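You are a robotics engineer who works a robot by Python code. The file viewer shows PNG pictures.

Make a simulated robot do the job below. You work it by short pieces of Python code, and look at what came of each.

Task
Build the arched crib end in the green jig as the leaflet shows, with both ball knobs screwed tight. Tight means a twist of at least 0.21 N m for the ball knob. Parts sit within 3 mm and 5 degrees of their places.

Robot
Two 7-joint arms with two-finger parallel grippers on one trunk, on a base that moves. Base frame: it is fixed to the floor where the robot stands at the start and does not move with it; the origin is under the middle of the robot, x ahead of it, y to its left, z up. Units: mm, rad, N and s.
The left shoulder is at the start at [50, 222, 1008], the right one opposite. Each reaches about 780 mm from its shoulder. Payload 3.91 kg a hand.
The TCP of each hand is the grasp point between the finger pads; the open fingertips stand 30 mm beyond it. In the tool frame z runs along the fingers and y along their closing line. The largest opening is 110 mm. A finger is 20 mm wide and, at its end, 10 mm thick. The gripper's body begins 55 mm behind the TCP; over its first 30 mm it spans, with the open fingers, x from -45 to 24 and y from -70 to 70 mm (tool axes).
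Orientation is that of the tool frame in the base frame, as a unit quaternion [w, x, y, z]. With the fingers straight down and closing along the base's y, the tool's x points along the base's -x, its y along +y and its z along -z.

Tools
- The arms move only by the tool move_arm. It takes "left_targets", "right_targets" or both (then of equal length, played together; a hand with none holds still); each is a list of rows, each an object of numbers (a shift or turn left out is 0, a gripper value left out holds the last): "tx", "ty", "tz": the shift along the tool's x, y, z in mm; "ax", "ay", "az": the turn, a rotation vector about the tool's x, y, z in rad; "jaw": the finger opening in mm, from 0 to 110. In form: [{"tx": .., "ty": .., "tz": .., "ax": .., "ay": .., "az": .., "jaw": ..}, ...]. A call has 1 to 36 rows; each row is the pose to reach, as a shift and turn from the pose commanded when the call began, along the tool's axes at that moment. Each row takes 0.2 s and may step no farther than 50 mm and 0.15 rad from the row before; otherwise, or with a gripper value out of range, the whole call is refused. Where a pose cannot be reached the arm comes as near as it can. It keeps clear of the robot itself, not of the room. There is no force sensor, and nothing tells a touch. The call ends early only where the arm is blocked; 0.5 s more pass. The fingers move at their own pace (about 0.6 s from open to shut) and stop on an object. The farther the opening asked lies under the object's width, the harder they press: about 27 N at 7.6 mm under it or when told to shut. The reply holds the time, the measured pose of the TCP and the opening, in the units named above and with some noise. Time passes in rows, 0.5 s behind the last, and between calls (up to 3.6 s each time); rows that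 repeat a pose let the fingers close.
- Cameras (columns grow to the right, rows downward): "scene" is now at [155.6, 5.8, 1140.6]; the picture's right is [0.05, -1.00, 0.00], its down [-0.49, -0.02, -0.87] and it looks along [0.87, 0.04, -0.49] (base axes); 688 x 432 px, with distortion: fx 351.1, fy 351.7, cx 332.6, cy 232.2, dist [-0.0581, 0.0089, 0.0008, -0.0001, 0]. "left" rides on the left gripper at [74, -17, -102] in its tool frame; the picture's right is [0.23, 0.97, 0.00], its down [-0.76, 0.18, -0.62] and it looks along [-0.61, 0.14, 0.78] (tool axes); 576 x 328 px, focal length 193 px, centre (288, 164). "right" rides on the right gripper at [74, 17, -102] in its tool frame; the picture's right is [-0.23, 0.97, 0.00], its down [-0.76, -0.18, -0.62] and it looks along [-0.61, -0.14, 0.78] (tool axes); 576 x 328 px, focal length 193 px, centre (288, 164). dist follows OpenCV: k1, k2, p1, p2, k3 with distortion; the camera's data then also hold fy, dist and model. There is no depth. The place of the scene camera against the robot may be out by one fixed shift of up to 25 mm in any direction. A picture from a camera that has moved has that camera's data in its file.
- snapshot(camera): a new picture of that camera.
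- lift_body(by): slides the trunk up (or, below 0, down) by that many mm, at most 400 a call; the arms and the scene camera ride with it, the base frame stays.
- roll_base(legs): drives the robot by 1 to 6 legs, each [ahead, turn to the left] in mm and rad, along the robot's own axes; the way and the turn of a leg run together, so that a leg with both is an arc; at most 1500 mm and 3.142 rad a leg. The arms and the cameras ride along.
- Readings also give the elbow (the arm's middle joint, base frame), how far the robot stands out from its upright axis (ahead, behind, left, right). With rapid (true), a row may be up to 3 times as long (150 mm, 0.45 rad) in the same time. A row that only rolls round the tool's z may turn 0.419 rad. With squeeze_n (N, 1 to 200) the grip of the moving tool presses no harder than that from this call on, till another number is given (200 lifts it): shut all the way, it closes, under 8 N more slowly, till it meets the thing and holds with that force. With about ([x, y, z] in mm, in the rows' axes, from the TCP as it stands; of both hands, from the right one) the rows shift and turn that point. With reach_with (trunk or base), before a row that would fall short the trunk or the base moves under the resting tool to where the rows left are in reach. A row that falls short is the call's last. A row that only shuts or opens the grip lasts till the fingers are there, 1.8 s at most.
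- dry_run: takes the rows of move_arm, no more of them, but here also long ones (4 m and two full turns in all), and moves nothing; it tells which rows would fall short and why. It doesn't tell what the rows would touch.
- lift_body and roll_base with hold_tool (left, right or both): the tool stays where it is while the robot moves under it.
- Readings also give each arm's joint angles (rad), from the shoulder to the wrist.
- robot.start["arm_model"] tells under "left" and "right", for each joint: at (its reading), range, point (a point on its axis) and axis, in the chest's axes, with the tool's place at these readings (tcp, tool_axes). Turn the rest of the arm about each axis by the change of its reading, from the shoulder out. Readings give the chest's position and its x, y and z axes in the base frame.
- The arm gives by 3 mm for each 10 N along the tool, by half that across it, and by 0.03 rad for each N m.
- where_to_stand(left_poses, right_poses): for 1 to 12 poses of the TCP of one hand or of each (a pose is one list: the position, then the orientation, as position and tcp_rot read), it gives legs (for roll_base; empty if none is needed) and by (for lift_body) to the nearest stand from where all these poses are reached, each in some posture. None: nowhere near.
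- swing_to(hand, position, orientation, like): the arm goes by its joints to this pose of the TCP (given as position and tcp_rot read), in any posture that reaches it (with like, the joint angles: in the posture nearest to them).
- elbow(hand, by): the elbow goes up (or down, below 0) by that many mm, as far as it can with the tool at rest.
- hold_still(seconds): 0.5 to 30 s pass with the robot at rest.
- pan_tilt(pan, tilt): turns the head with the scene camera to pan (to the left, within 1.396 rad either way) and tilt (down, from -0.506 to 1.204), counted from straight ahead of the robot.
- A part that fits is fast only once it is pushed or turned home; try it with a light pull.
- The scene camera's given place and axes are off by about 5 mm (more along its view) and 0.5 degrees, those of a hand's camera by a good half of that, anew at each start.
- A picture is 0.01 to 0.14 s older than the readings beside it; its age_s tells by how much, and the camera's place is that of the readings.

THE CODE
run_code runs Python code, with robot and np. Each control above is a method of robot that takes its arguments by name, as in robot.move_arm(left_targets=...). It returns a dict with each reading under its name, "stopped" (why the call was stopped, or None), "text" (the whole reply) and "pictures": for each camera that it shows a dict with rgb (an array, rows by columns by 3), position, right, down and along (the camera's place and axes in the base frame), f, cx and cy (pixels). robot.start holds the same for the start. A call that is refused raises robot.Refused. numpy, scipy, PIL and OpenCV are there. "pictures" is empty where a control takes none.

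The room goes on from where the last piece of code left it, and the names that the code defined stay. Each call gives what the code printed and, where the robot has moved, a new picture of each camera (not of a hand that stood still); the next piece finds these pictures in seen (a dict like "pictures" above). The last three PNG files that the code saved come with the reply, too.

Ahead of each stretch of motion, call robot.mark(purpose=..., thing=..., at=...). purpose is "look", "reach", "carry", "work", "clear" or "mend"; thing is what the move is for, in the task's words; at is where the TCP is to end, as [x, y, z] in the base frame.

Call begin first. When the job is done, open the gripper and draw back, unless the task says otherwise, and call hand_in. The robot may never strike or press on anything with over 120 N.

Request:
begin()

```text
The code runs in /workdir/runs/start0.
t: 0.0
left_position: [368.6, 165.4, 1012.3]
left_tcp_rot: [0.0, -0.001, 1.0, 0.0]
left_finger_gap: 109.9
left_joint angles: [1.909, 0.749, -1.309, 1.881, -1.159, 1.946, -1.894]
left_elbow: [265.7, 408.7, 1089.6]
right_position: [360.3, -181.8, 1051.3]
right_tcp_rot: [-0.001, 0.0, 1.0, 0.0]
right_finger_gap: 110.1
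right_joint angles: [2.016, 0.771, -1.314, 1.824, -1.077, 2.011, -1.934]
right_elbow: [253.3, -415.3, 1111.4]
trunk travel left (down, up): [-250.0, 232.0]
robot x, y, heading: [0.2, 4.0, 0.002]
stands out: [413.0, 293.0, 476.0, 483.0]
chest position: [0.1, -1.2, 1008.0]
chest axes: [[1.0, 0.0, 0.0], [0.0, 1.0, 0.0], [0.0, 0.0, 1.0]]
head pan, tilt: [0.051, 0.51]
at 0 s; pictures: scene, right, left
```

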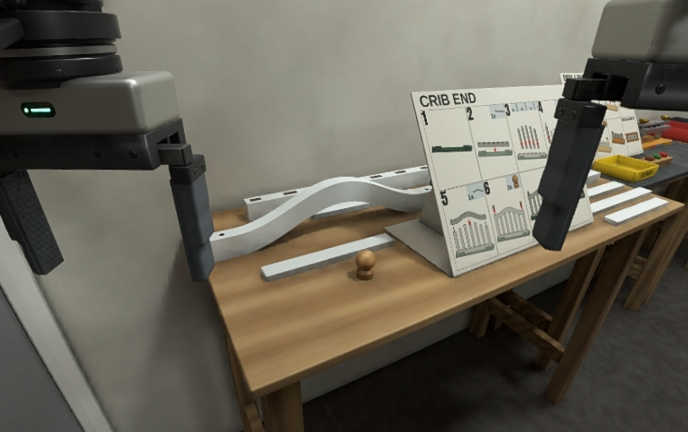

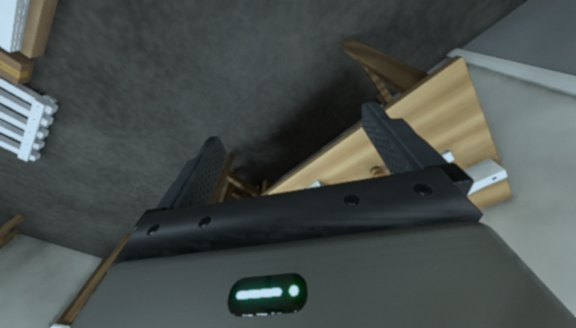

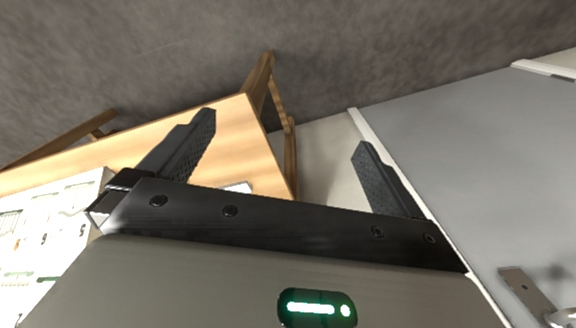

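```python
import json, os
from PIL import Image
s=robot.start
print(s.keys())
print(s['text'])
for k,v in s['pictures'].items():
    print(k,{a:b for a,b in v.items() if a!='rgb'}, v['rgb'].shape)
print(s['arm_model'])
print([m for m in dir(robot) if not m.startswith('_')])
im=Image.fromarray(s['pictures']['scene']['rgb'])
im.crop((400,70,688,300)).resize((1152,920),Image.LANCZOS).save('a.png')
print(os.getcwd(), os.listdir('.'))
```

```text
dict_keys(['stopped', 'text', 't', 'left_position', 'left_tcp_rot', 'left_finger_gap', 'left_joint angles', 'left_elbow', 'right_position', 'right_tcp_rot', 'right_finger_gap', 'right_joint angles', 'right_elbow', 'trunk travel left (down, up)', 'robot x, y, heading', 'stands out', 'chest position', 'chest axes', 'head pan, tilt', 'pictures', 'arm_model'])
t: 0.0
left_position: [368.6, 165.4, 1012.3]
left_tcp_rot: [0.0, -0.001, 1.0, 0.0]
left_finger_gap: 109.9
left_joint angles: [1.909, 0.749, -1.309, 1.881, -1.159, 1.946, -1.894]
left_elbow: [265.7, 408.7, 1089.6]
right_position: [360.3, -181.8, 1051.3]
right_tcp_rot: [-0.001, 0.0, 1.0, 0.0]
right_finger_gap: 110.1
right_joint angles: [2.016, 0.771, -1.314, 1.824, -1.077, 2.011, -1.934]
right_elbow: [253.3, -415.3, 1111.4]
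trunk travel left (down, up): [-250.0, 232.0]
robot x, y, heading: [0.2, 4.0, 0.002]
stands out: [413.0, 293.0, 476.0, 483.0]
chest position: [0.1, -1.2, 1008.0]
chest axes: [[1.0, 0.0, 0.0], [0.0, 1.0, 0.0], [0.0, 0.0, 1.0]]
head pan, tilt: [0.051, 0.51]
scene {'position': array([ 155.6,    5.8, 1140.6]), 'right': array([ 0.05  , -0.9987,  0.    ]), 'down': array([-0.4868, -0.0244, -0.8732]), 'along': array([ 0.8721,  0.0437, -0.4874]), 'f': 351.1, 'cx': 332.6, 'cy': 232.2, 'fy': 351.7, 'dist': array([-0.0581,  0.0089,  0.0008, -0.0001,  0.    ]), 'model': 'radial', 'age_s': 0.024} (432, 688, 3)
right {'position': array([ 286.4, -165.3, 1155.7]), 'right': array([0.2263, 0.9741, 0.0016]), 'down': array([ 0.762 , -0.1781,  0.6226]), 'along': array([ 0.6068, -0.1396, -0.7826]), 'f': 193.3, 'cx': 288.0, 'cy': 164.0, 'age_s': 0.044} (328, 576, 3)
left {'position': array([ 295.1,  148.5, 1115.5]), 'right': array([-2.291e-01,  9.734e-01,  6.000e-04]), 'down': array([0.7614, 0.1789, 0.6231]), 'along': array([ 0.6064,  0.1432, -0.7822]), 'f': 193.3, 'cx': 288.0, 'cy': 164.0, 'age_s': 0.053} (328, 576, 3)
{'left': {'at': [1.90922, 0.74805, -1.30812, 1.88094, -1.15872, 1.94569, -1.89403], 'range': [[-1.15192, 2.96706], [-0.40143, 2.56563], [-2.56563, 2.56563], [0.03491, 2.51327], [-2.86234, 2.86234], [-2.00713, 2.00713], [-3.00197, 3.00197]], 'point': [[50.0, 157.8, 0.0], [50.0, 222.2, 0.0], [111.7, 283.0, 21.7], [266.5, 410.5, 81.7], [310.2, 337.9, 122.9], [368.4, 165.2, 194.7], [368.4, 165.2, 139.7]], 'axis': [[0.0, -1.0, 0.0], [-0.332, 0.0, 0.9433], [-0.6915, -0.6802, -0.2434], [0.4872, -0.1903, -0.8523], [-0.2969, 0.8817, -0.3666], [0.9477, 0.3193, 0.0004], [-0.0005, 0.0002, 1.0]], 'slides': [False, False, False, False, False, False, False], 'tcp': [368.5, 165.1, 4.7], 'tool_axes':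 [[-1.0, -0.0017, -0.0005], [-0.0017, 1.0, -0.0002], [0.0005, -0.0002, -1.0]]}, 'right': {'at': [2.01638, 0.77126, -1.31423, 1.82457, -1.07617, 2.00992, -1.93348], 'range': [[-1.15192, 2.96706], [-0.40143, 2.56563], [-2.56563, 2.56563], [0.03491, 2.51327], [-2.86234, 2.86234], [-2.00713, 2.00713], [-3.00197, 3.00197]], 'point': [[50.0, -157.8, 0.0], [50.0, -222.2, 0.0], [107.8, -284.5, 27.6], [252.5, -415.8, 102.4], [297.1, -347.8, 150.2], [359.9, -182.1, 233.5], [359.9, -182.1, 178.5]], 'axis': [[0.0, -1.0, 0.0], [0.431, 0.0, -0.9023], [0.647, -0.6971, 0.3091], [-0.5765, -0.1819, 0.7966], [0.3207, 0.8463, 0.4253], [-0.9351, 0.3543, 0.0], [0.0, 0.0001, -1.0]], 'slides': [False, False, False, False, False, False, False], 'tcp': [359.9, -182.1, 43.5], 'tool_axes': [[-1.0, -0.0006, 0.0], [-0.0006, 1.0, 0.0001], [0.0, 0.0001, -1.0]]}}
['Refused', 'start']
/workdir/runs/start0 ['now.json', '.link', '.new', 'a.png', '.mark', '.shown', 'printed.txt', 'pics']
at 0 s; pictures: a.png
```

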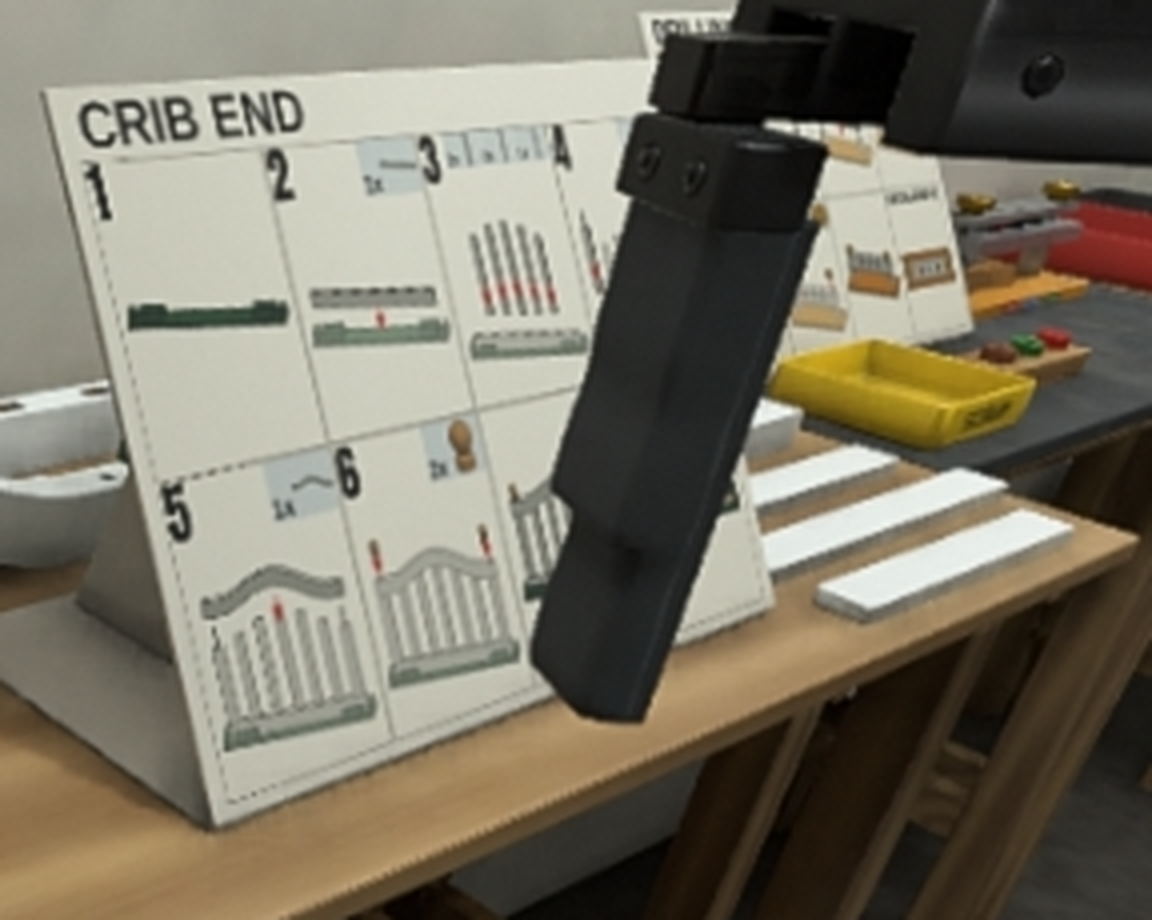

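```python
import cv2
P={}
def keep(name,r,cam='scene'):
    p=r['pictures'][cam] if 'pictures' in r else r[cam]
    P[name]=p
    Image.fromarray(p['rgb']).save(f'/tmp/{name}.png')
    return p
keep('s0',robot.start)
robot.mark(purpose='look',thing='green jig',at=[360,-182,1051])
r=robot.pan_tilt(pan=-0.75,tilt=0.5)
print(r['text'], r['pictures'].keys())
r=robot.snapshot(camera='scene'); keep('s1',r)
r=robot.pan_tilt(pan=-1.39,tilt=0.5)
r=robot.snapshot(camera='scene'); keep('s2',r)
Image.fromarray(P['s1']['rgb']).resize((1376,864),Image.LANCZOS).save('a.png')
Image.fromarray(P['s2']['rgb']).resize((1376,864),Image.LANCZOS).save('b.png')
```

```text
t: 1.5
left_position: [368.6, 165.4, 1012.3]
left_tcp_rot: [0.0, -0.001, 1.0, 0.0]
left_finger_gap: 109.9
left_joint angles: [1.909, 0.749, -1.309, 1.881, -1.159, 1.946, -1.894]
left_elbow: [265.7, 408.7, 1089.6]
right_position: [360.3, -181.7, 1051.3]
right_tcp_rot: [-0.001, 0.0, 1.0, 0.0]
right_finger_gap: 110.1
right_joint angles: [2.016, 0.771, -1.314, 1.824, -1.077, 2.011, -1.934]
right_elbow: [253.3, -415.3, 1111.4]
trunk travel left (down, up): [-250.0, 232.0]
robot x, y, heading: [0.2, 4.0, 0.002]
stands out: [413.0, 293.0, 476.0, 483.0]
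chest position: [0.1, -1.2, 1008.0]
chest axes: [[1.0, 0.0, 0.0], [0.0, 1.0, 0.0], [0.0, 0.0, 1.0]]
head pan, tilt: [-0.749, 0.499] dict_keys([])
at 3 s; pictures: scene, s2.png, a.png, b.png
```

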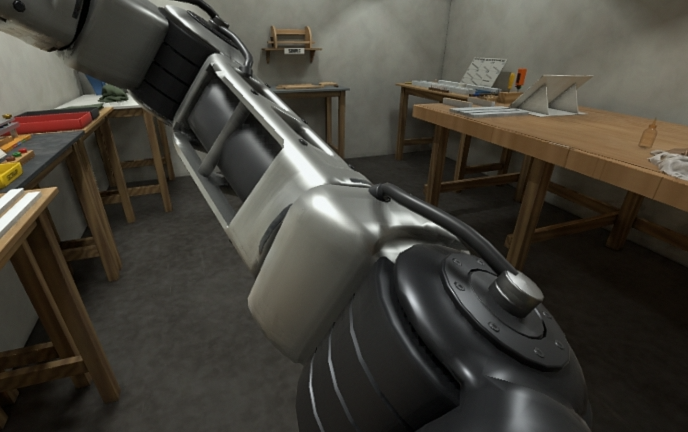

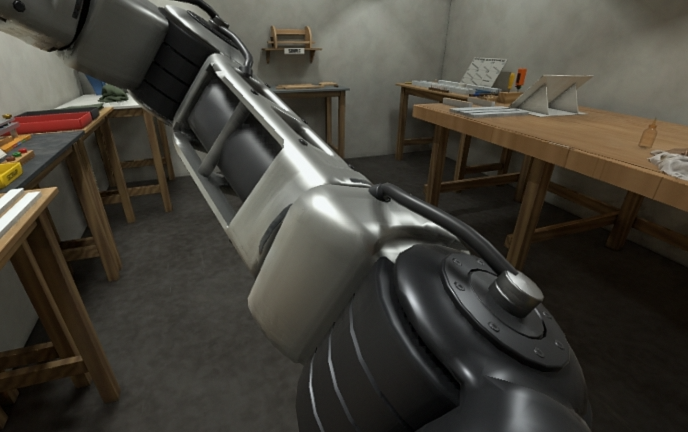

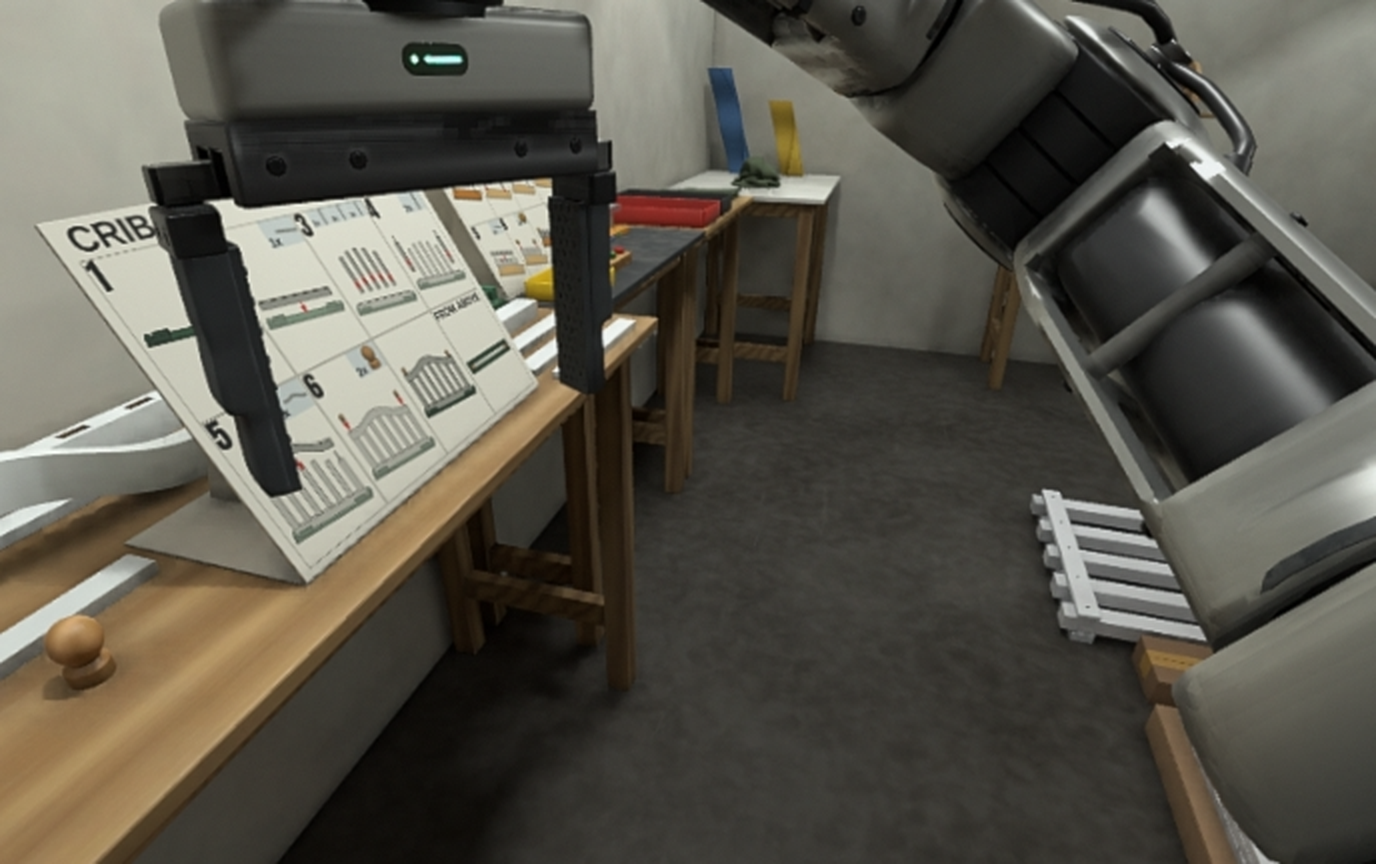

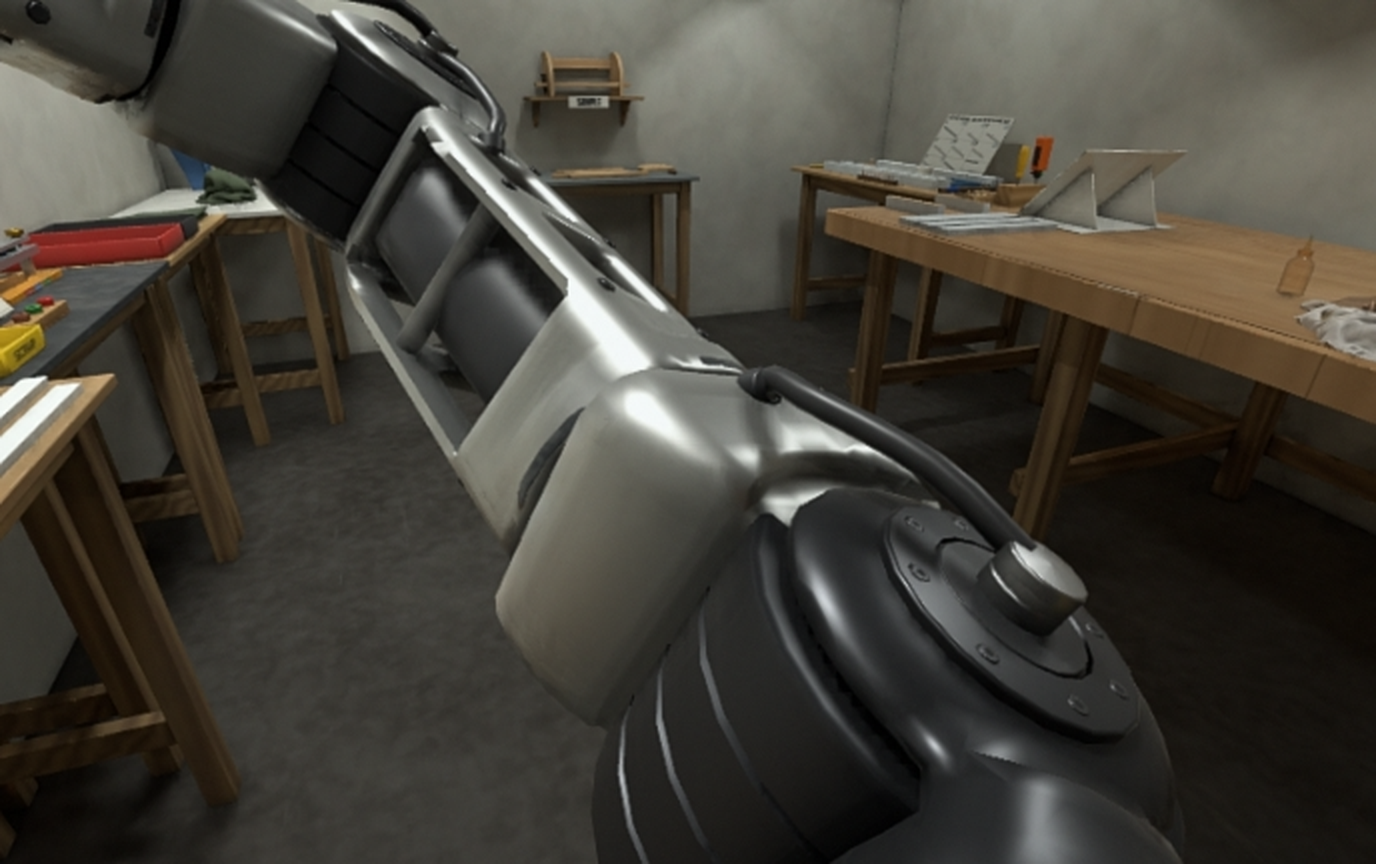

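```python
import pickle
from scipy.spatial.transform import Rotation as Rot
def keep(name,r,cam='scene'):
    p=r['pictures'][cam] if 'pictures' in r else r[cam]
    P[name]=p
    pickle.dump(P,open('/tmp/P.pkl','wb'))
    return p
keep('r0',robot.start,'right');keep('l0',robot.start,'left')
def Kof(p): return np.array([[p['f'],0,p['cx']],[0,p.get('fy',p['f']),p['cy']],[0,0,1.]])
def Dof(p): return np.array(p['dist'],float) if 'dist' in p else np.zeros(5)
def Rof(p):
    R=np.array([p['right'],p['down'],p['along']],float).T
    u,_,vt=np.linalg.svd(R); return u@vt
def ray(p,uv):
    if isinstance(p,str): p=P[p]
    x=cv2.undistortPointsIter(np.array([[uv]],float),Kof(p),Dof(p),None,None,(3,50,1e-9))[0,0]
    d=Rof(p)@np.array([x[0],x[1],1]); return np.array(p['position'],float),d/np.linalg.norm(d)
def onz(p,uv,z):
    o,d=ray(p,uv); return o+d*(z-o[2])/d[2]
def proj(p,X):
    if isinstance(p,str): p=P[p]
    X=np.atleast_2d(np.array(X,float))
    c=(X-p['position'])@Rof(p)
    uv,_=cv2.projectPoints(c,np.zeros(3),np.zeros(3),Kof(p),Dof(p))
    return uv[:,0]
def tri(obs):
    A=np.zeros((3,3));b=np.zeros(3);rs=[]
    for p,uv in obs:
        o,d=ray(p,uv);M=np.eye(3)-np.outer(d,d);A+=M;b+=M@o;rs.append((o,M))
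    X=np.linalg.solve(A,b)
    return X,[round(float(np.linalg.norm(M@(X-o))),1) for o,M in rs]
from PIL import ImageDraw
def zoom(p,box,k=4,name='a.png',grid=True,marks=None,gamma=1.0):
    if isinstance(p,str): p=P[p]
    rgb=p['rgb']
    if gamma!=1: rgb=(255*(rgb/255.)**gamma).astype(np.uint8)
    x0,y0,x1,y1=box
    im=Image.fromarray(rgb).crop(box).resize(((x1-x0)*k,(y1-y0)*k),Image.BICUBIC)
    d=ImageDraw.Draw(im)
    if grid:
        st=10 if k>=5 else 20 if k>=3 else 50
        for x in range((x0//st+1)*st,x1,st):
            X=(x-x0+.5)*k; d.line([(X,0),(X,8)],fill=(255,255,0)); d.text((X+2,8),str(x),fill=(255,255,0))
        for y in range((y0//st+1)*st,y1,st):
            Y=(y-y0+.5)*k; d.line([(0,Y),(8,Y)],fill=(255,255,0)); d.text((10,Y-5),str(y),fill=(255,255,0))
    if marks is not None:
        for u,v in marks:
            X=(u-x0+.5)*k;Y=(v-y0+.5)*k
            d.line([(X-4,Y),(X+4,Y)],fill=(255,0,0));d.line([(X,Y-4),(X,Y+4)],fill=(255,0,0))
    if name: im.save(name)
    return im
np.set_printoptions(precision=1,suppress=True)
print(tri([('s0',(251,391)),('l0',(245,93)),('r0',(463,56))]))
print(tri([('s0',(683,204)),('s1',(328,159)),('s2',(57,188))]))
print(onz('s1',(311,343),0), onz('s2',(113,400),0), onz('s0',(553,403),0))
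print(onz('l0',(269,53),0), onz('r0',(347,43),0))
```

```text
(array([411.6, 107.7, 791. ]), [5.7, 5.7, 0.9])
(array([ 966.4, -839.6,  798.6]), [3.8, 0.7, 3.4])
[ 991.9 -756.     0. ] [1003.2 -757.9    0. ] [ 968.5 -755.3    0. ]
[482.7  94.5   0. ] [482.5 100.2   0. ]
at 3 s; pictures: none, as the robot has not moved
```

```python
A=np.array([411.6,107.7]);B=np.array([966.4,-839.6])
u=(B-A)/np.linalg.norm(B-A); n=np.array([-u[1],u[0]])
print(u,n,np.arctan2(n[1],n[0]))
def T(X): return np.array([(X[:2]-A)@u,(X[:2]-A)@n,X[2]])
for nm,p,uv in [('knob','s0',(366,276)),('leaf L','s0',(454,277)),('leaf R','s0',(593,222)),('leaf R','s1',(269,193)),('leaf back','s0',(385,229)),('slat end','s0',(266,279)),('slat end2','s0',(394,243)),('back corner','s0',(213,213)),('arch end','s0',(215,262)),('slatR','s0',(615,225)),('slatR2','s0',(668,202)),('green','s1',(245,150))]:
    X=onz(p,uv,795);print(nm,X,T(X))
X,e=tri([('s0',(411,92)),('s1',(19,112))]);print(X,T(X),e)
zoom('s0',(190,140,470,300),5,'a.png')
zoom('s1',(100,80,340,300),5,'b.png')
```

```text
[ 0.5 -0.9] [0.9 0.5] 0.5298120148690625
knob [628.7 -25.8 795. ] [224.9 119.8 795. ]
leaf L [ 632.5 -171.5  795. ] [352.5  49.5 795. ]
leaf R [ 849.5 -534.4  795. ] [775.3  53.3 795. ]
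leaf R [ 859.8 -534.9  795. ] [781.  62. 795.]
leaf back [792.8 -70.1 795. ] [346.1 239.1 795. ]
slat end [612.1 137.7 795. ] [ 75.5 188.1 795. ]
slat end2 [737.5 -82.9 795. ] [329.2 184.9 795. ]
back corner [849.2 310.7 795. ] [ 46.  480.2 795. ]
arch end [656.2 238.6 795. ] [ 10.7 277.2 795. ]
slatR [ 837.8 -576.8  795. ] [806.1  21.8 795. ]
slatR2 [ 975.2 -807.1  795. ] [1074.2   24.   795. ]
green [1268.9 -703.2  795. ] [1133.   329.9  795. ]
[ 756.3  -90.2 1067.4] [ 344.9  197.4 1067.4] [1.7, 1.7]
at 3 s; pictures: a.png, b.png
```

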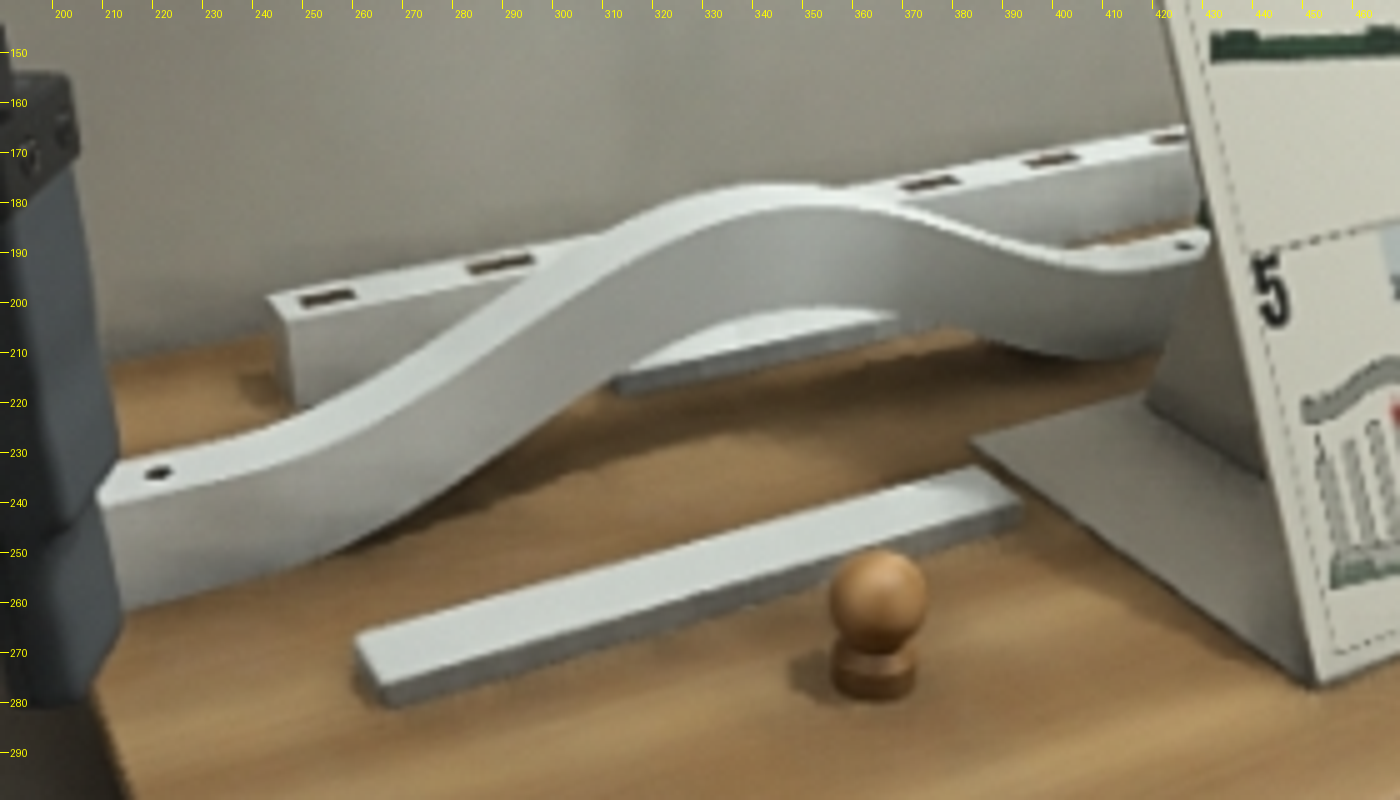

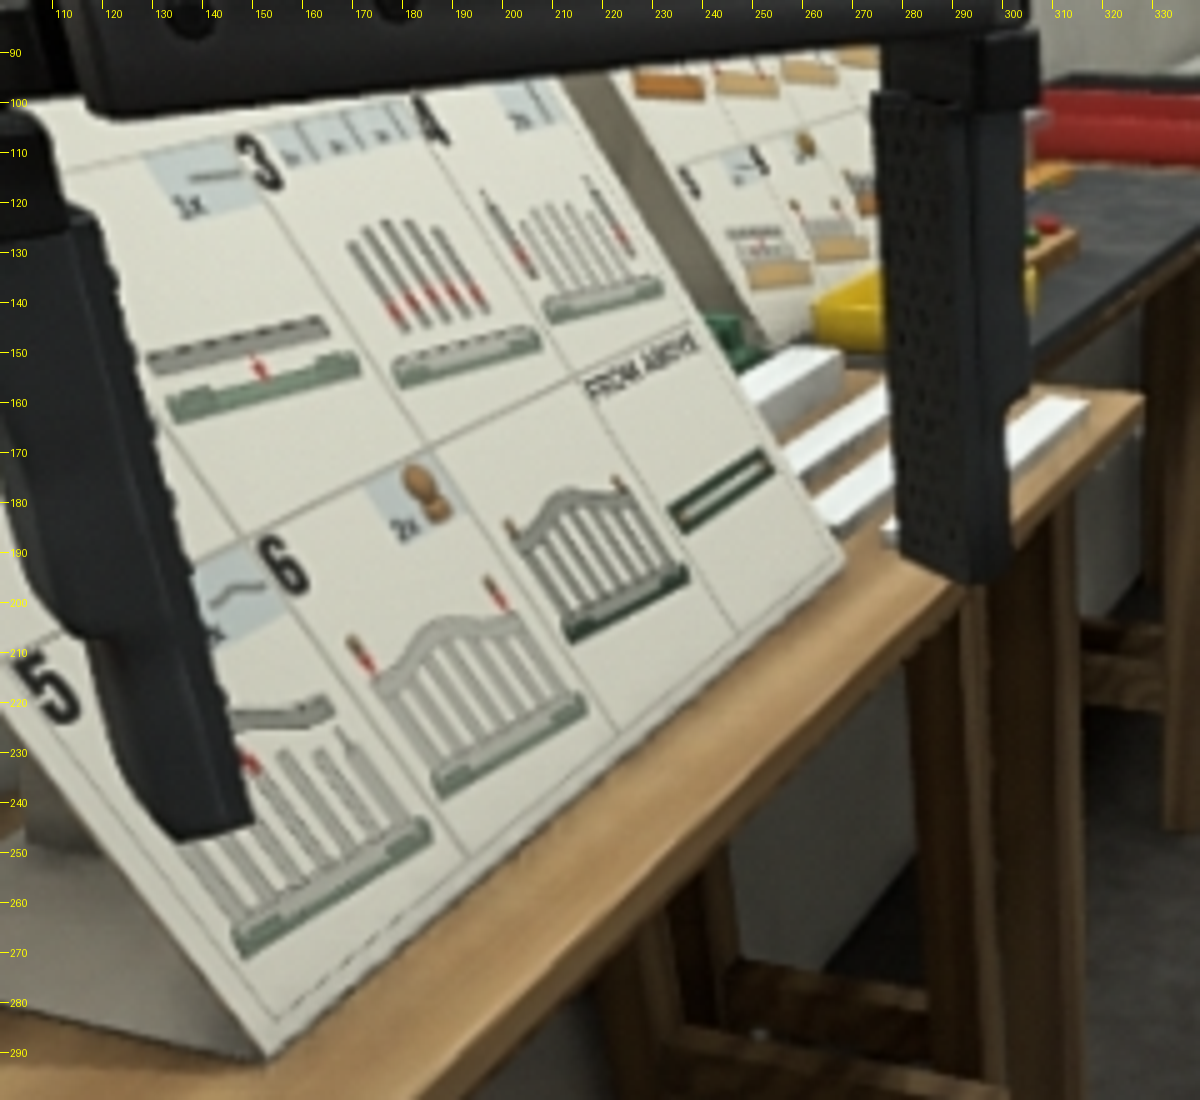

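```python
for nm,p,uv,z in [('pallet','s1',(517,250),100),('pallet','s1',(535,318),0),('pallet','s1',(530,300),100),('box','s1',(570,325),150),('box','s1',(575,360),150),('box','s1',(600,430),150),('pal r0','r0',(55,100),100),('pal r0','r0',(35,160),0),('box r0','r0',(33,60),100),('bigtable corner','s2',(413,105),800),('bigtable edge','s2',(686,182),800),('big leg','s2',(510,280),0)]:
    X=onz(p,uv,z);print(nm,X,T(X))
print(T(np.array([0,0,0.])))
r=robot.pan_tilt(pan=-0.6,tilt=1.15)
keep('s3',robot.snapshot(camera='scene'))
zoom('s3',(0,0,688,432),2,'a.png')
```

```text
pallet [  647.4 -2012.1   100. ] [1948.4 -867.8  100. ]
pallet [  379.2 -1631.2     0. ] [1484.1 -906.8    0. ]
pallet [  420.1 -1604.8   100. ] [1482.1 -858.1  100. ]
box [  228.1 -1489.1   150. ] [1285.1 -965.3  150. ]
box [  156.8 -1304.1   150. ] [1089.5 -933.4  150. ]
box [   18.  -1065.6   150. ] [ 813.6 -932.6  150. ]
pal r0 [  373.5 -1502.5   100. ] [1370.1 -846.6  100. ]
pal r0 [  713.6 -2209.6     0. ] [2152.2 -910.5    0. ]
box r0 [  190.5 -1418.2   100. ] [1204.9 -961.9  100. ]
bigtable corner [  -20.3 -2449.8   800. ] [ 1988.6 -1665.2   800. ]
bigtable edge [ -806.7 -1230.    800. ] [  538.6 -1727.4   800. ]
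big leg [ -620.6 -1810.3     0. ] [ 1133.4 -1860.      0. ]
[-115.1 -409.6    0. ]
at 4 s; pictures: scene, a.png
```

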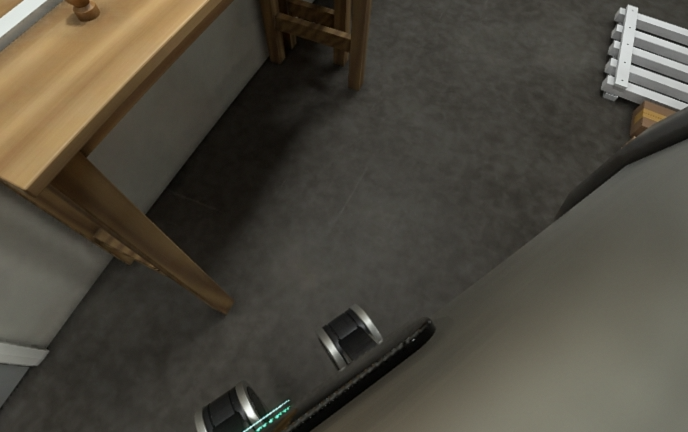

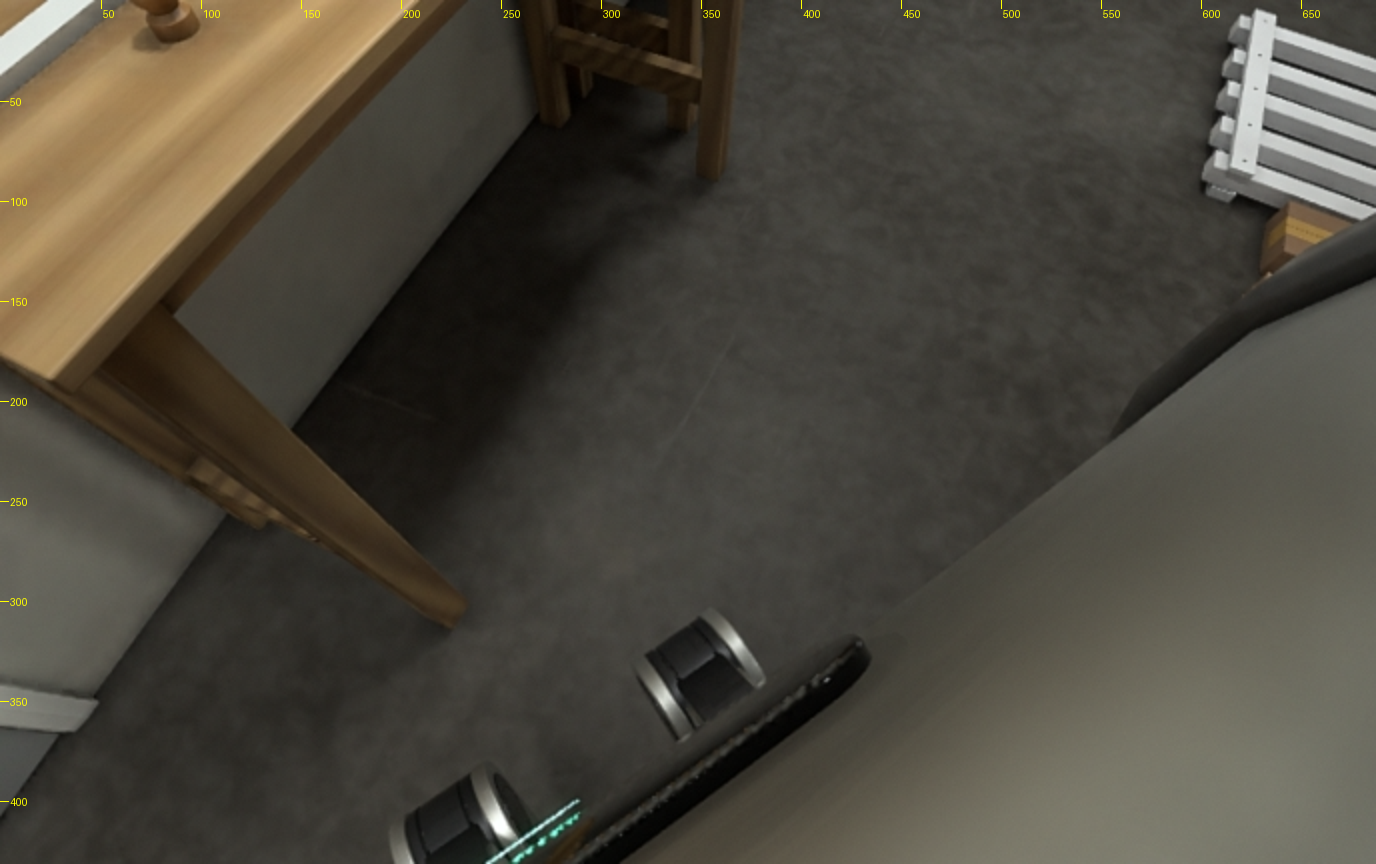

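```python
print(P['s3']['position'])
for uv in [(355,305),(320,330),(382,340),(432,320),(242,383),(228,313),(48,350),(268,58)]:
    print(uv,onz('s3',uv,60),onz('s3',uv,0),T(onz('s3',uv,0)))
r=robot.pan_tilt(pan=0,tilt=1.2)
keep('s4',robot.snapshot(camera='scene'))
print(P['s4']['position'])
zoom('s4',(0,0,688,432),2,'a.png',gamma=0.7)
```

```text
[  98.8  -40.  1078.4]
(355, 305) [ 245.7 -219.3   60. ] [ 254.3 -229.8    0. ] [ 211.8 -306.3    0. ]
(320, 330) [243.8 -95.7  60. ] [252.3 -98.9   0. ] [  97.8 -241.9    0. ]
(382, 340) [ 122.4 -224.1   60. ] [ 123.8 -235.     0. ] [ 150.2 -421.5    0. ]
(432, 320) [  84.6 -376.7   60. ] [  83.8 -396.6    0. ] [ 269.5 -537.7    0. ]
(242, 383) [244.7 156.3  60. ] [253.2 167.9   0. ] [-131.9 -106.2    0. ]
(228, 313) [433.5  99.   60. ] [453.2 107.2   0. ] [21.5 35.6  0. ]
(48, 350) [629.6 585.9  60. ] [660.9 622.7   0. ] [-318.4  475.4    0. ]
(268, 58) [1281.4 -521.2   60. ] [1351.1 -549.5    0. ] [1041.9  478.5    0. ]
[ 106.4   -0.  1075.2]
at 6 s; pictures: scene, a.png
```

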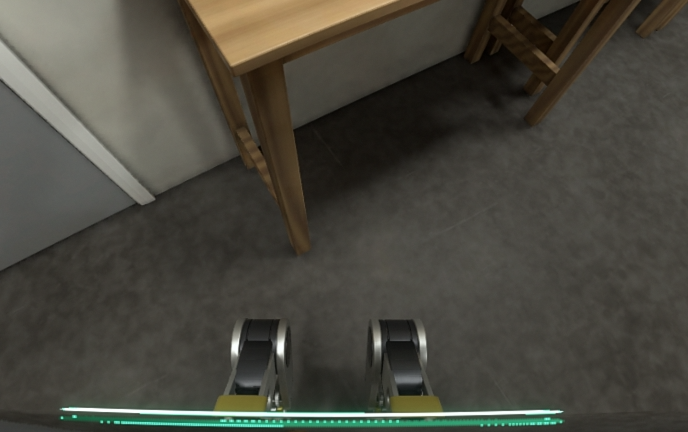

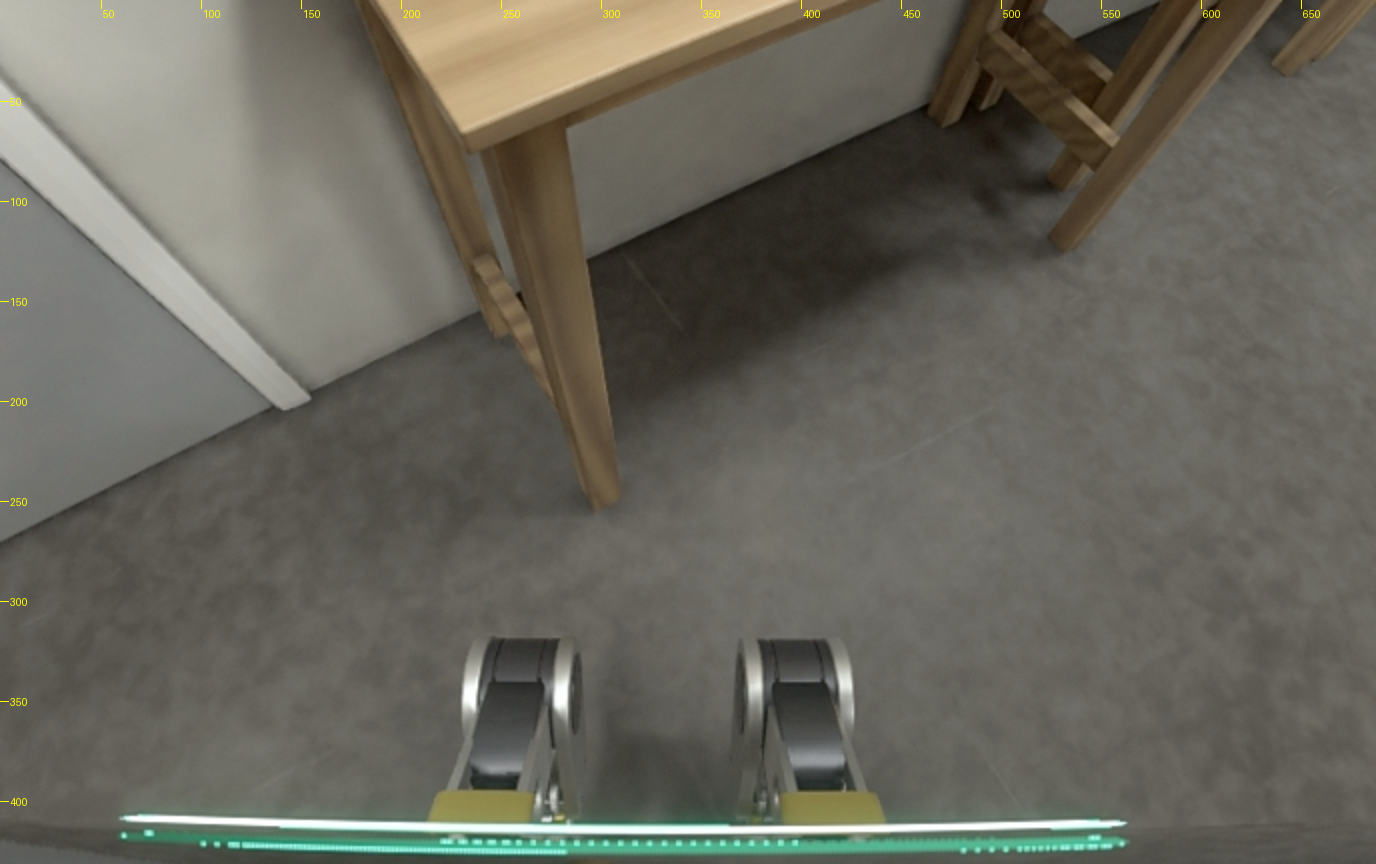

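```python
robot.mark(purpose='look',thing='green jig and crib parts',at=[360,-182,1276])
r=robot.lift_body(by=225)
r=robot.pan_tilt(pan=-0.12,tilt=0.6)
print(r['text'])
keep('s5',robot.snapshot(camera='scene'));keep('l5',robot.snapshot(camera='left'));keep('r5',robot.snapshot(camera='right'))
zoom('s5',(100,80,620,360),3,'a.png')
```

```text
t: 10.8
left_position: [366.8, 165.4, 1236.7]
left_tcp_rot: [0.0, -0.001, 1.0, 0.0]
left_finger_gap: 109.9
left_joint angles: [1.904, 0.749, -1.306, 1.883, -1.161, 1.946, -1.892]
left_elbow: [267.5, 411.3, 1313.5]
right_position: [360.0, -182.0, 1277.3]
right_tcp_rot: [-0.001, 0.0, 1.0, 0.0]
right_finger_gap: 110.1
right_joint angles: [2.014, 0.773, -1.314, 1.826, -1.079, 2.009, -1.934]
right_elbow: [253.2, -416.1, 1332.7]
trunk travel left (down, up): [-475.0, 7.0]
robot x, y, heading: [0.2, 4.0, 0.002]
stands out: [413.0, 293.0, 477.0, 483.0]
chest position: [-0.8, 0.3, 1233.7]
chest axes: [[1.0, 0.0, 0.0], [0.0, 1.0, 0.0], [0.0, 0.0, 1.0]]
head pan, tilt: [-0.122, 0.6]
Traceback (most recent call last):
  File "code7", line 6, in <module>
    keep('s5',robot.snapshot(camera='scene'));keep('l5',robot.snapshot(camera='left'));keep('r5',robot.snapshot(camera='right'))
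                                              ~~~~^^^^^^^^^^^^^^^^^^^^^^^^^^^^^^^^^^^^
  File "code3", line 5, in keep
    p=r['pictures'][cam] if 'pictures' in r else r[cam]
      ~~~~~~~~~~~~~^^^^^
KeyError: 'scene'
at 11 s; pictures: scene, right, left
```

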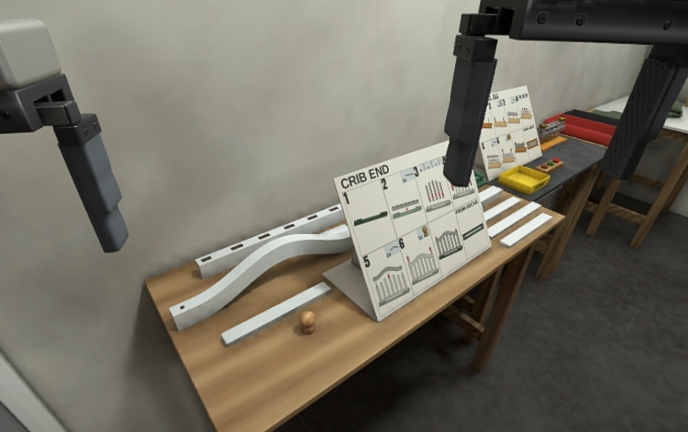

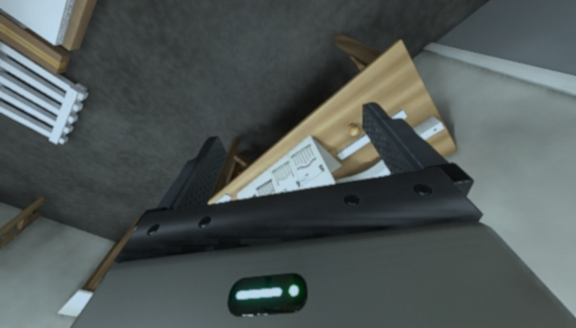

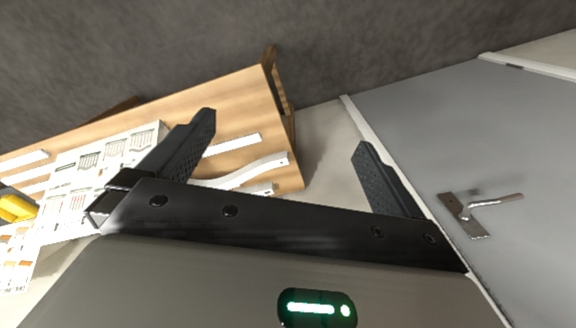

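```python
def snap(name,cam='scene'):
    return keep(name,robot.snapshot(camera=cam),cam)
snap('s5');snap('l5','left');snap('r5','right')
zoom('s5',(140,180,380,360),6,'a.png')
zoom('s5',(320,120,580,330),5,'b.png')
```

```text
at 11 s; pictures: a.png, b.png
```

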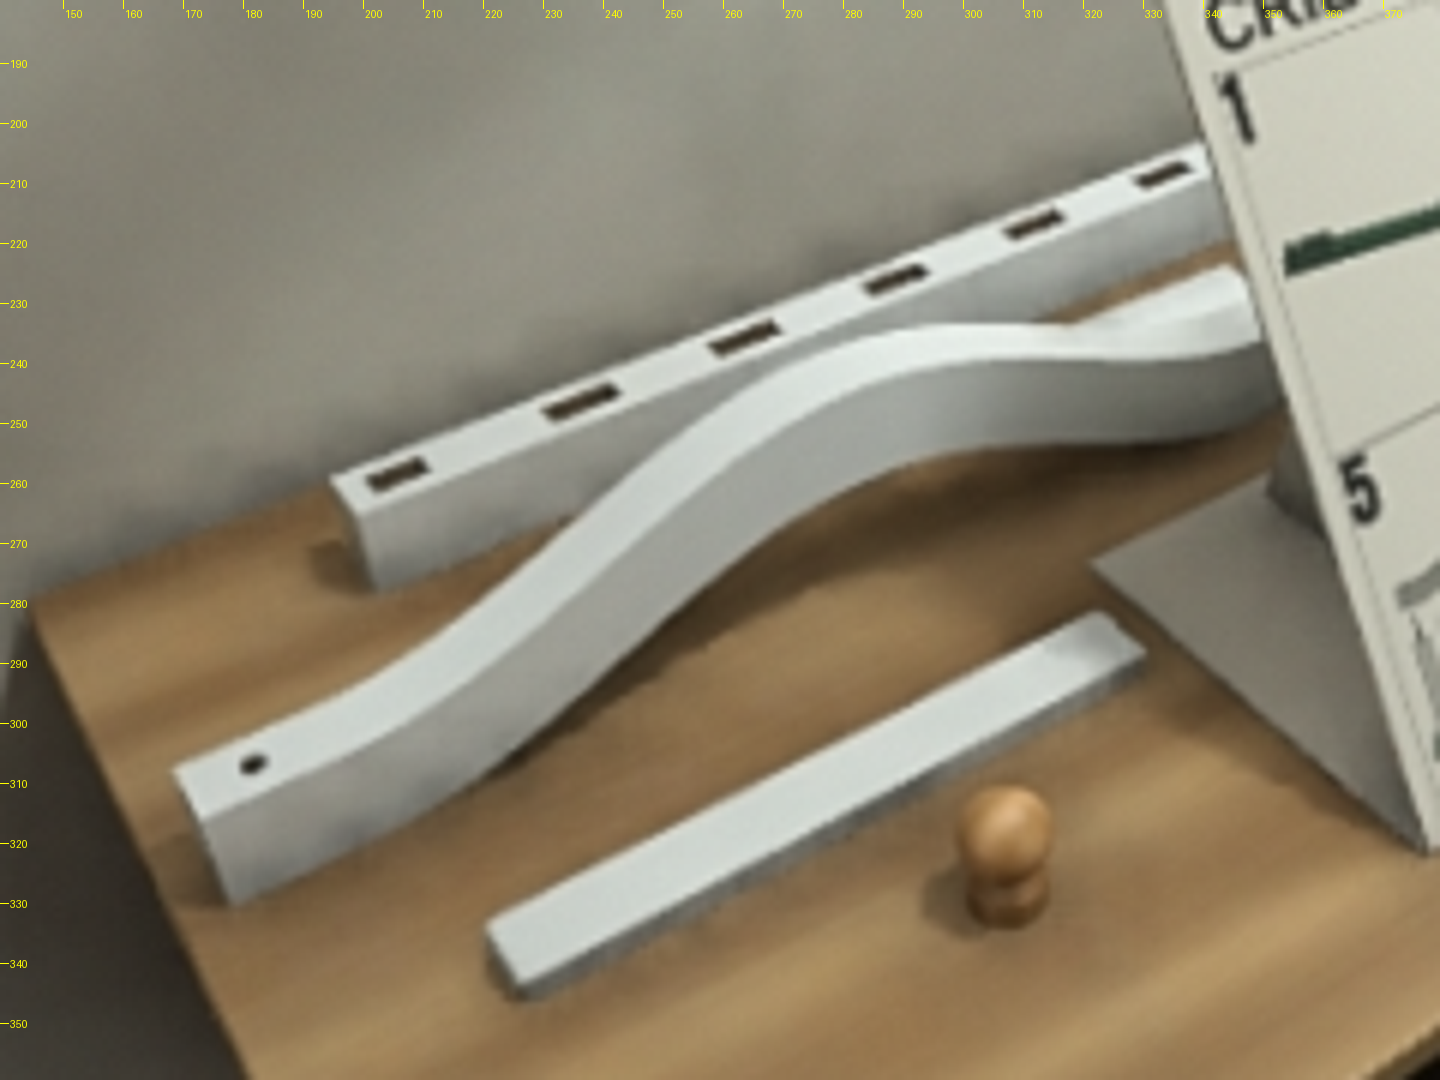

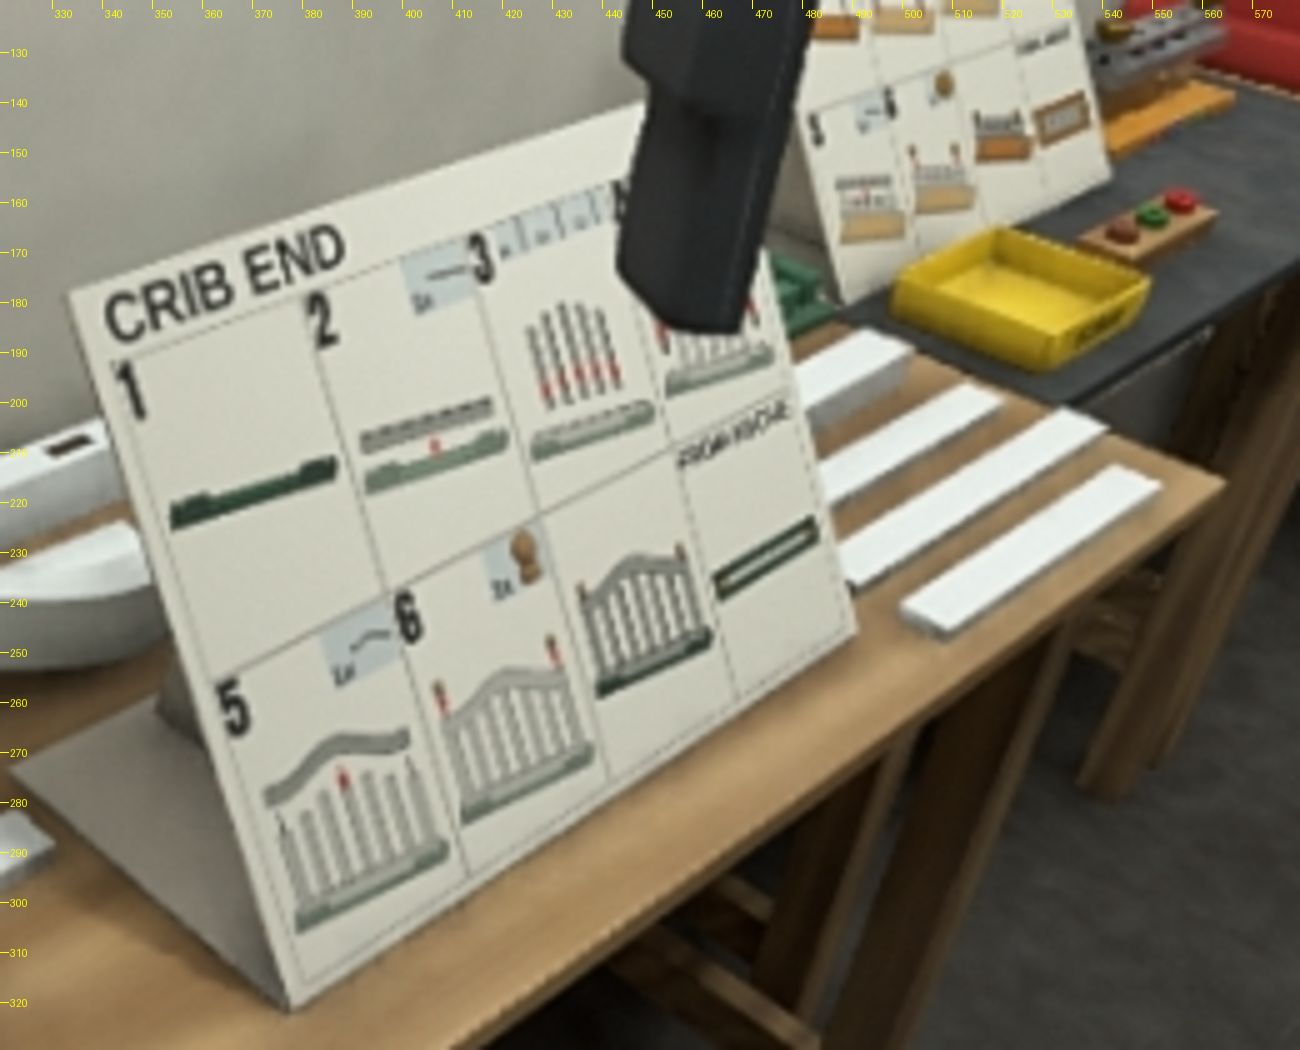

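```python
def TT(nm,obs):
    X,e=tri(obs);print(nm,X,'table:',T(X),e);return X
TT('rail top back left',[('s0',(243,198.5)),('s5',(194.5,259))])
TT('rail top front left',[('s0',(247,203.5)),('s5',(199,265))])
TT('slot1',[('s0',(255,199)),('s5',(205.7,258.5))])
TT('slot2',[('s0',(289.7,192.3)),('s5',(236.3,246.5))])
TT('slot5',[('s0',(375.5,176)),('s5',(311.7,216.8))])
TT('slot6',[('s0',(399.7,171.3)),('s5',(333.2,208.5))])
TT('arch hole',[('s0',(221.3,234)),('s5',(181.7,306.8))])
TT('arch corner',[('s0',(210,240)),('s5',(173,316))])
TT('slat corner',[('s0',(260.5,266.5)),('s5',(220.5,334))])
TT('slat corner',[('s0',(266.5,276.5)),('s5',(226.3,343.7))])
TT('slat corner',[('s0',(394,240)),('s5',(330.3,287.7))])
TT('slat corner',[('s0',(384.7,232.5)),('s5',(322.7,281.3))])
TT('knob ball',[('s0',(365.2,259.5)),('s5',(307.2,318.3))])
TT('leaf foot',[('s0',(453.5,277)),('s5',(377.7,322))])
TT('leaf back',[('s0',(383.5,227.7)),('s5',(321,273.5))])
TT('leaf top',[('s0',(411,92)),('s5',(333.3,177.7))])
TT('leaf R',[('s0',(593,222)),('s5',(491,246))])
TT('table B',[('s0',(683,204)),('s5',(564.5,216))])
for nm,uv,z in [('back corner',(144,279),795),('slat R1',(499.5,241),805),('slat R1',(508.5,245.5),805),('slat R1',(552,216.5),805),('slat R1',(543,212),805),('slat R2',(541,205),805),('slat R2',(489.5,237),805),('slat R3',(521,199),805),('post',(502.5,189),820),('post',(493,185),820),('jig',(486,181),805),('arch back',(344,223.5),805)]:
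    print(nm,T(onz('s5',uv,z)))
```

```text
rail top back left [823.6 229.5 843.3] table: [103.1 417.  843.3] [1.0, 1.0]
rail top front left [801.  215.  842.3] table: [104.2 390.3 842.3] [1.0, 1.0]
slot1 [822.6 203.5 843. ] table: [125.1 403.1 843. ] [0.9, 0.9]
slot2 [861.4 136.1 843.3] table: [202.8 402.5 843.3] [1.1, 1.1]
slot5 [977.1 -57.4 842.2] table: [428.2 404.6 842.2] [1.1, 1.1]
slot6 [1013.9 -121.3  842.7] table: [502.  404.  842.7] [0.6, 0.6]
arch hole [668.7 224.3 844.9] table: [ 29.3 280.8 844.9] [0.9, 0.9]
arch corner [643.  234.5 847.7] table: [  7.5 263.8 847.7] [0.8, 0.8]
slat corner [614.9 146.  817.4] table: [ 69.7 194.8 817.4] [0.8, 0.8]
slat corner [593.5 132.5 813.9] table: [ 70.5 169.4 813.9] [1.4, 1.4]
slat corner [726.7 -79.7 808.2] table: [321.  177.2 808.2] [1.0, 1.0]
slat corner [743.1 -63.7 814.5] table: [315.5 199.4 814.5] [0.5, 0.5]
knob ball [621.6 -21.9 832.3] table: [217.9 115.7 832.3] [0.7, 0.7]
leaf foot [ 616.8 -163.5  806.9] table: [337.7  40.  806.9] [1.3, 1.3]
leaf back [781.7 -64.2 804.2] table: [335.4 232.4 804.2] [1.4, 1.4]
leaf top [ 750.8  -88.7 1066.4] table: [ 340.9  193.5 1066.4] [0.5, 0.5]
leaf R [ 840.3 -526.3  799.9] table: [763.7  49.5 799.9] [0.8, 0.8]
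table B [ 968.7 -843.4  793.3] table: [1102.3    0.   793.3] [0.7, 0.7]
back corner [-10.9 482.3 795. ]
slat R1 [795.5  45.7 805. ]
slat R1 [796.2  19.3 805. ]
slat R1 [1043.7   16.1  805. ]
slat R1 [1047.5   46.2  805. ]
slat R2 [1086.1   71.4  805. ]
slat R2 [790.4  73.2 805. ]
slat R3 [1070.7  131.8  805. ]
post [1055.9  194.7  820. ]
post [1056.5  230.8  820. ]
jig [1095.   278.4  805. ]
arch back [513.8 369.  805. ]
at 11 s; pictures: none, as the robot has not moved
```

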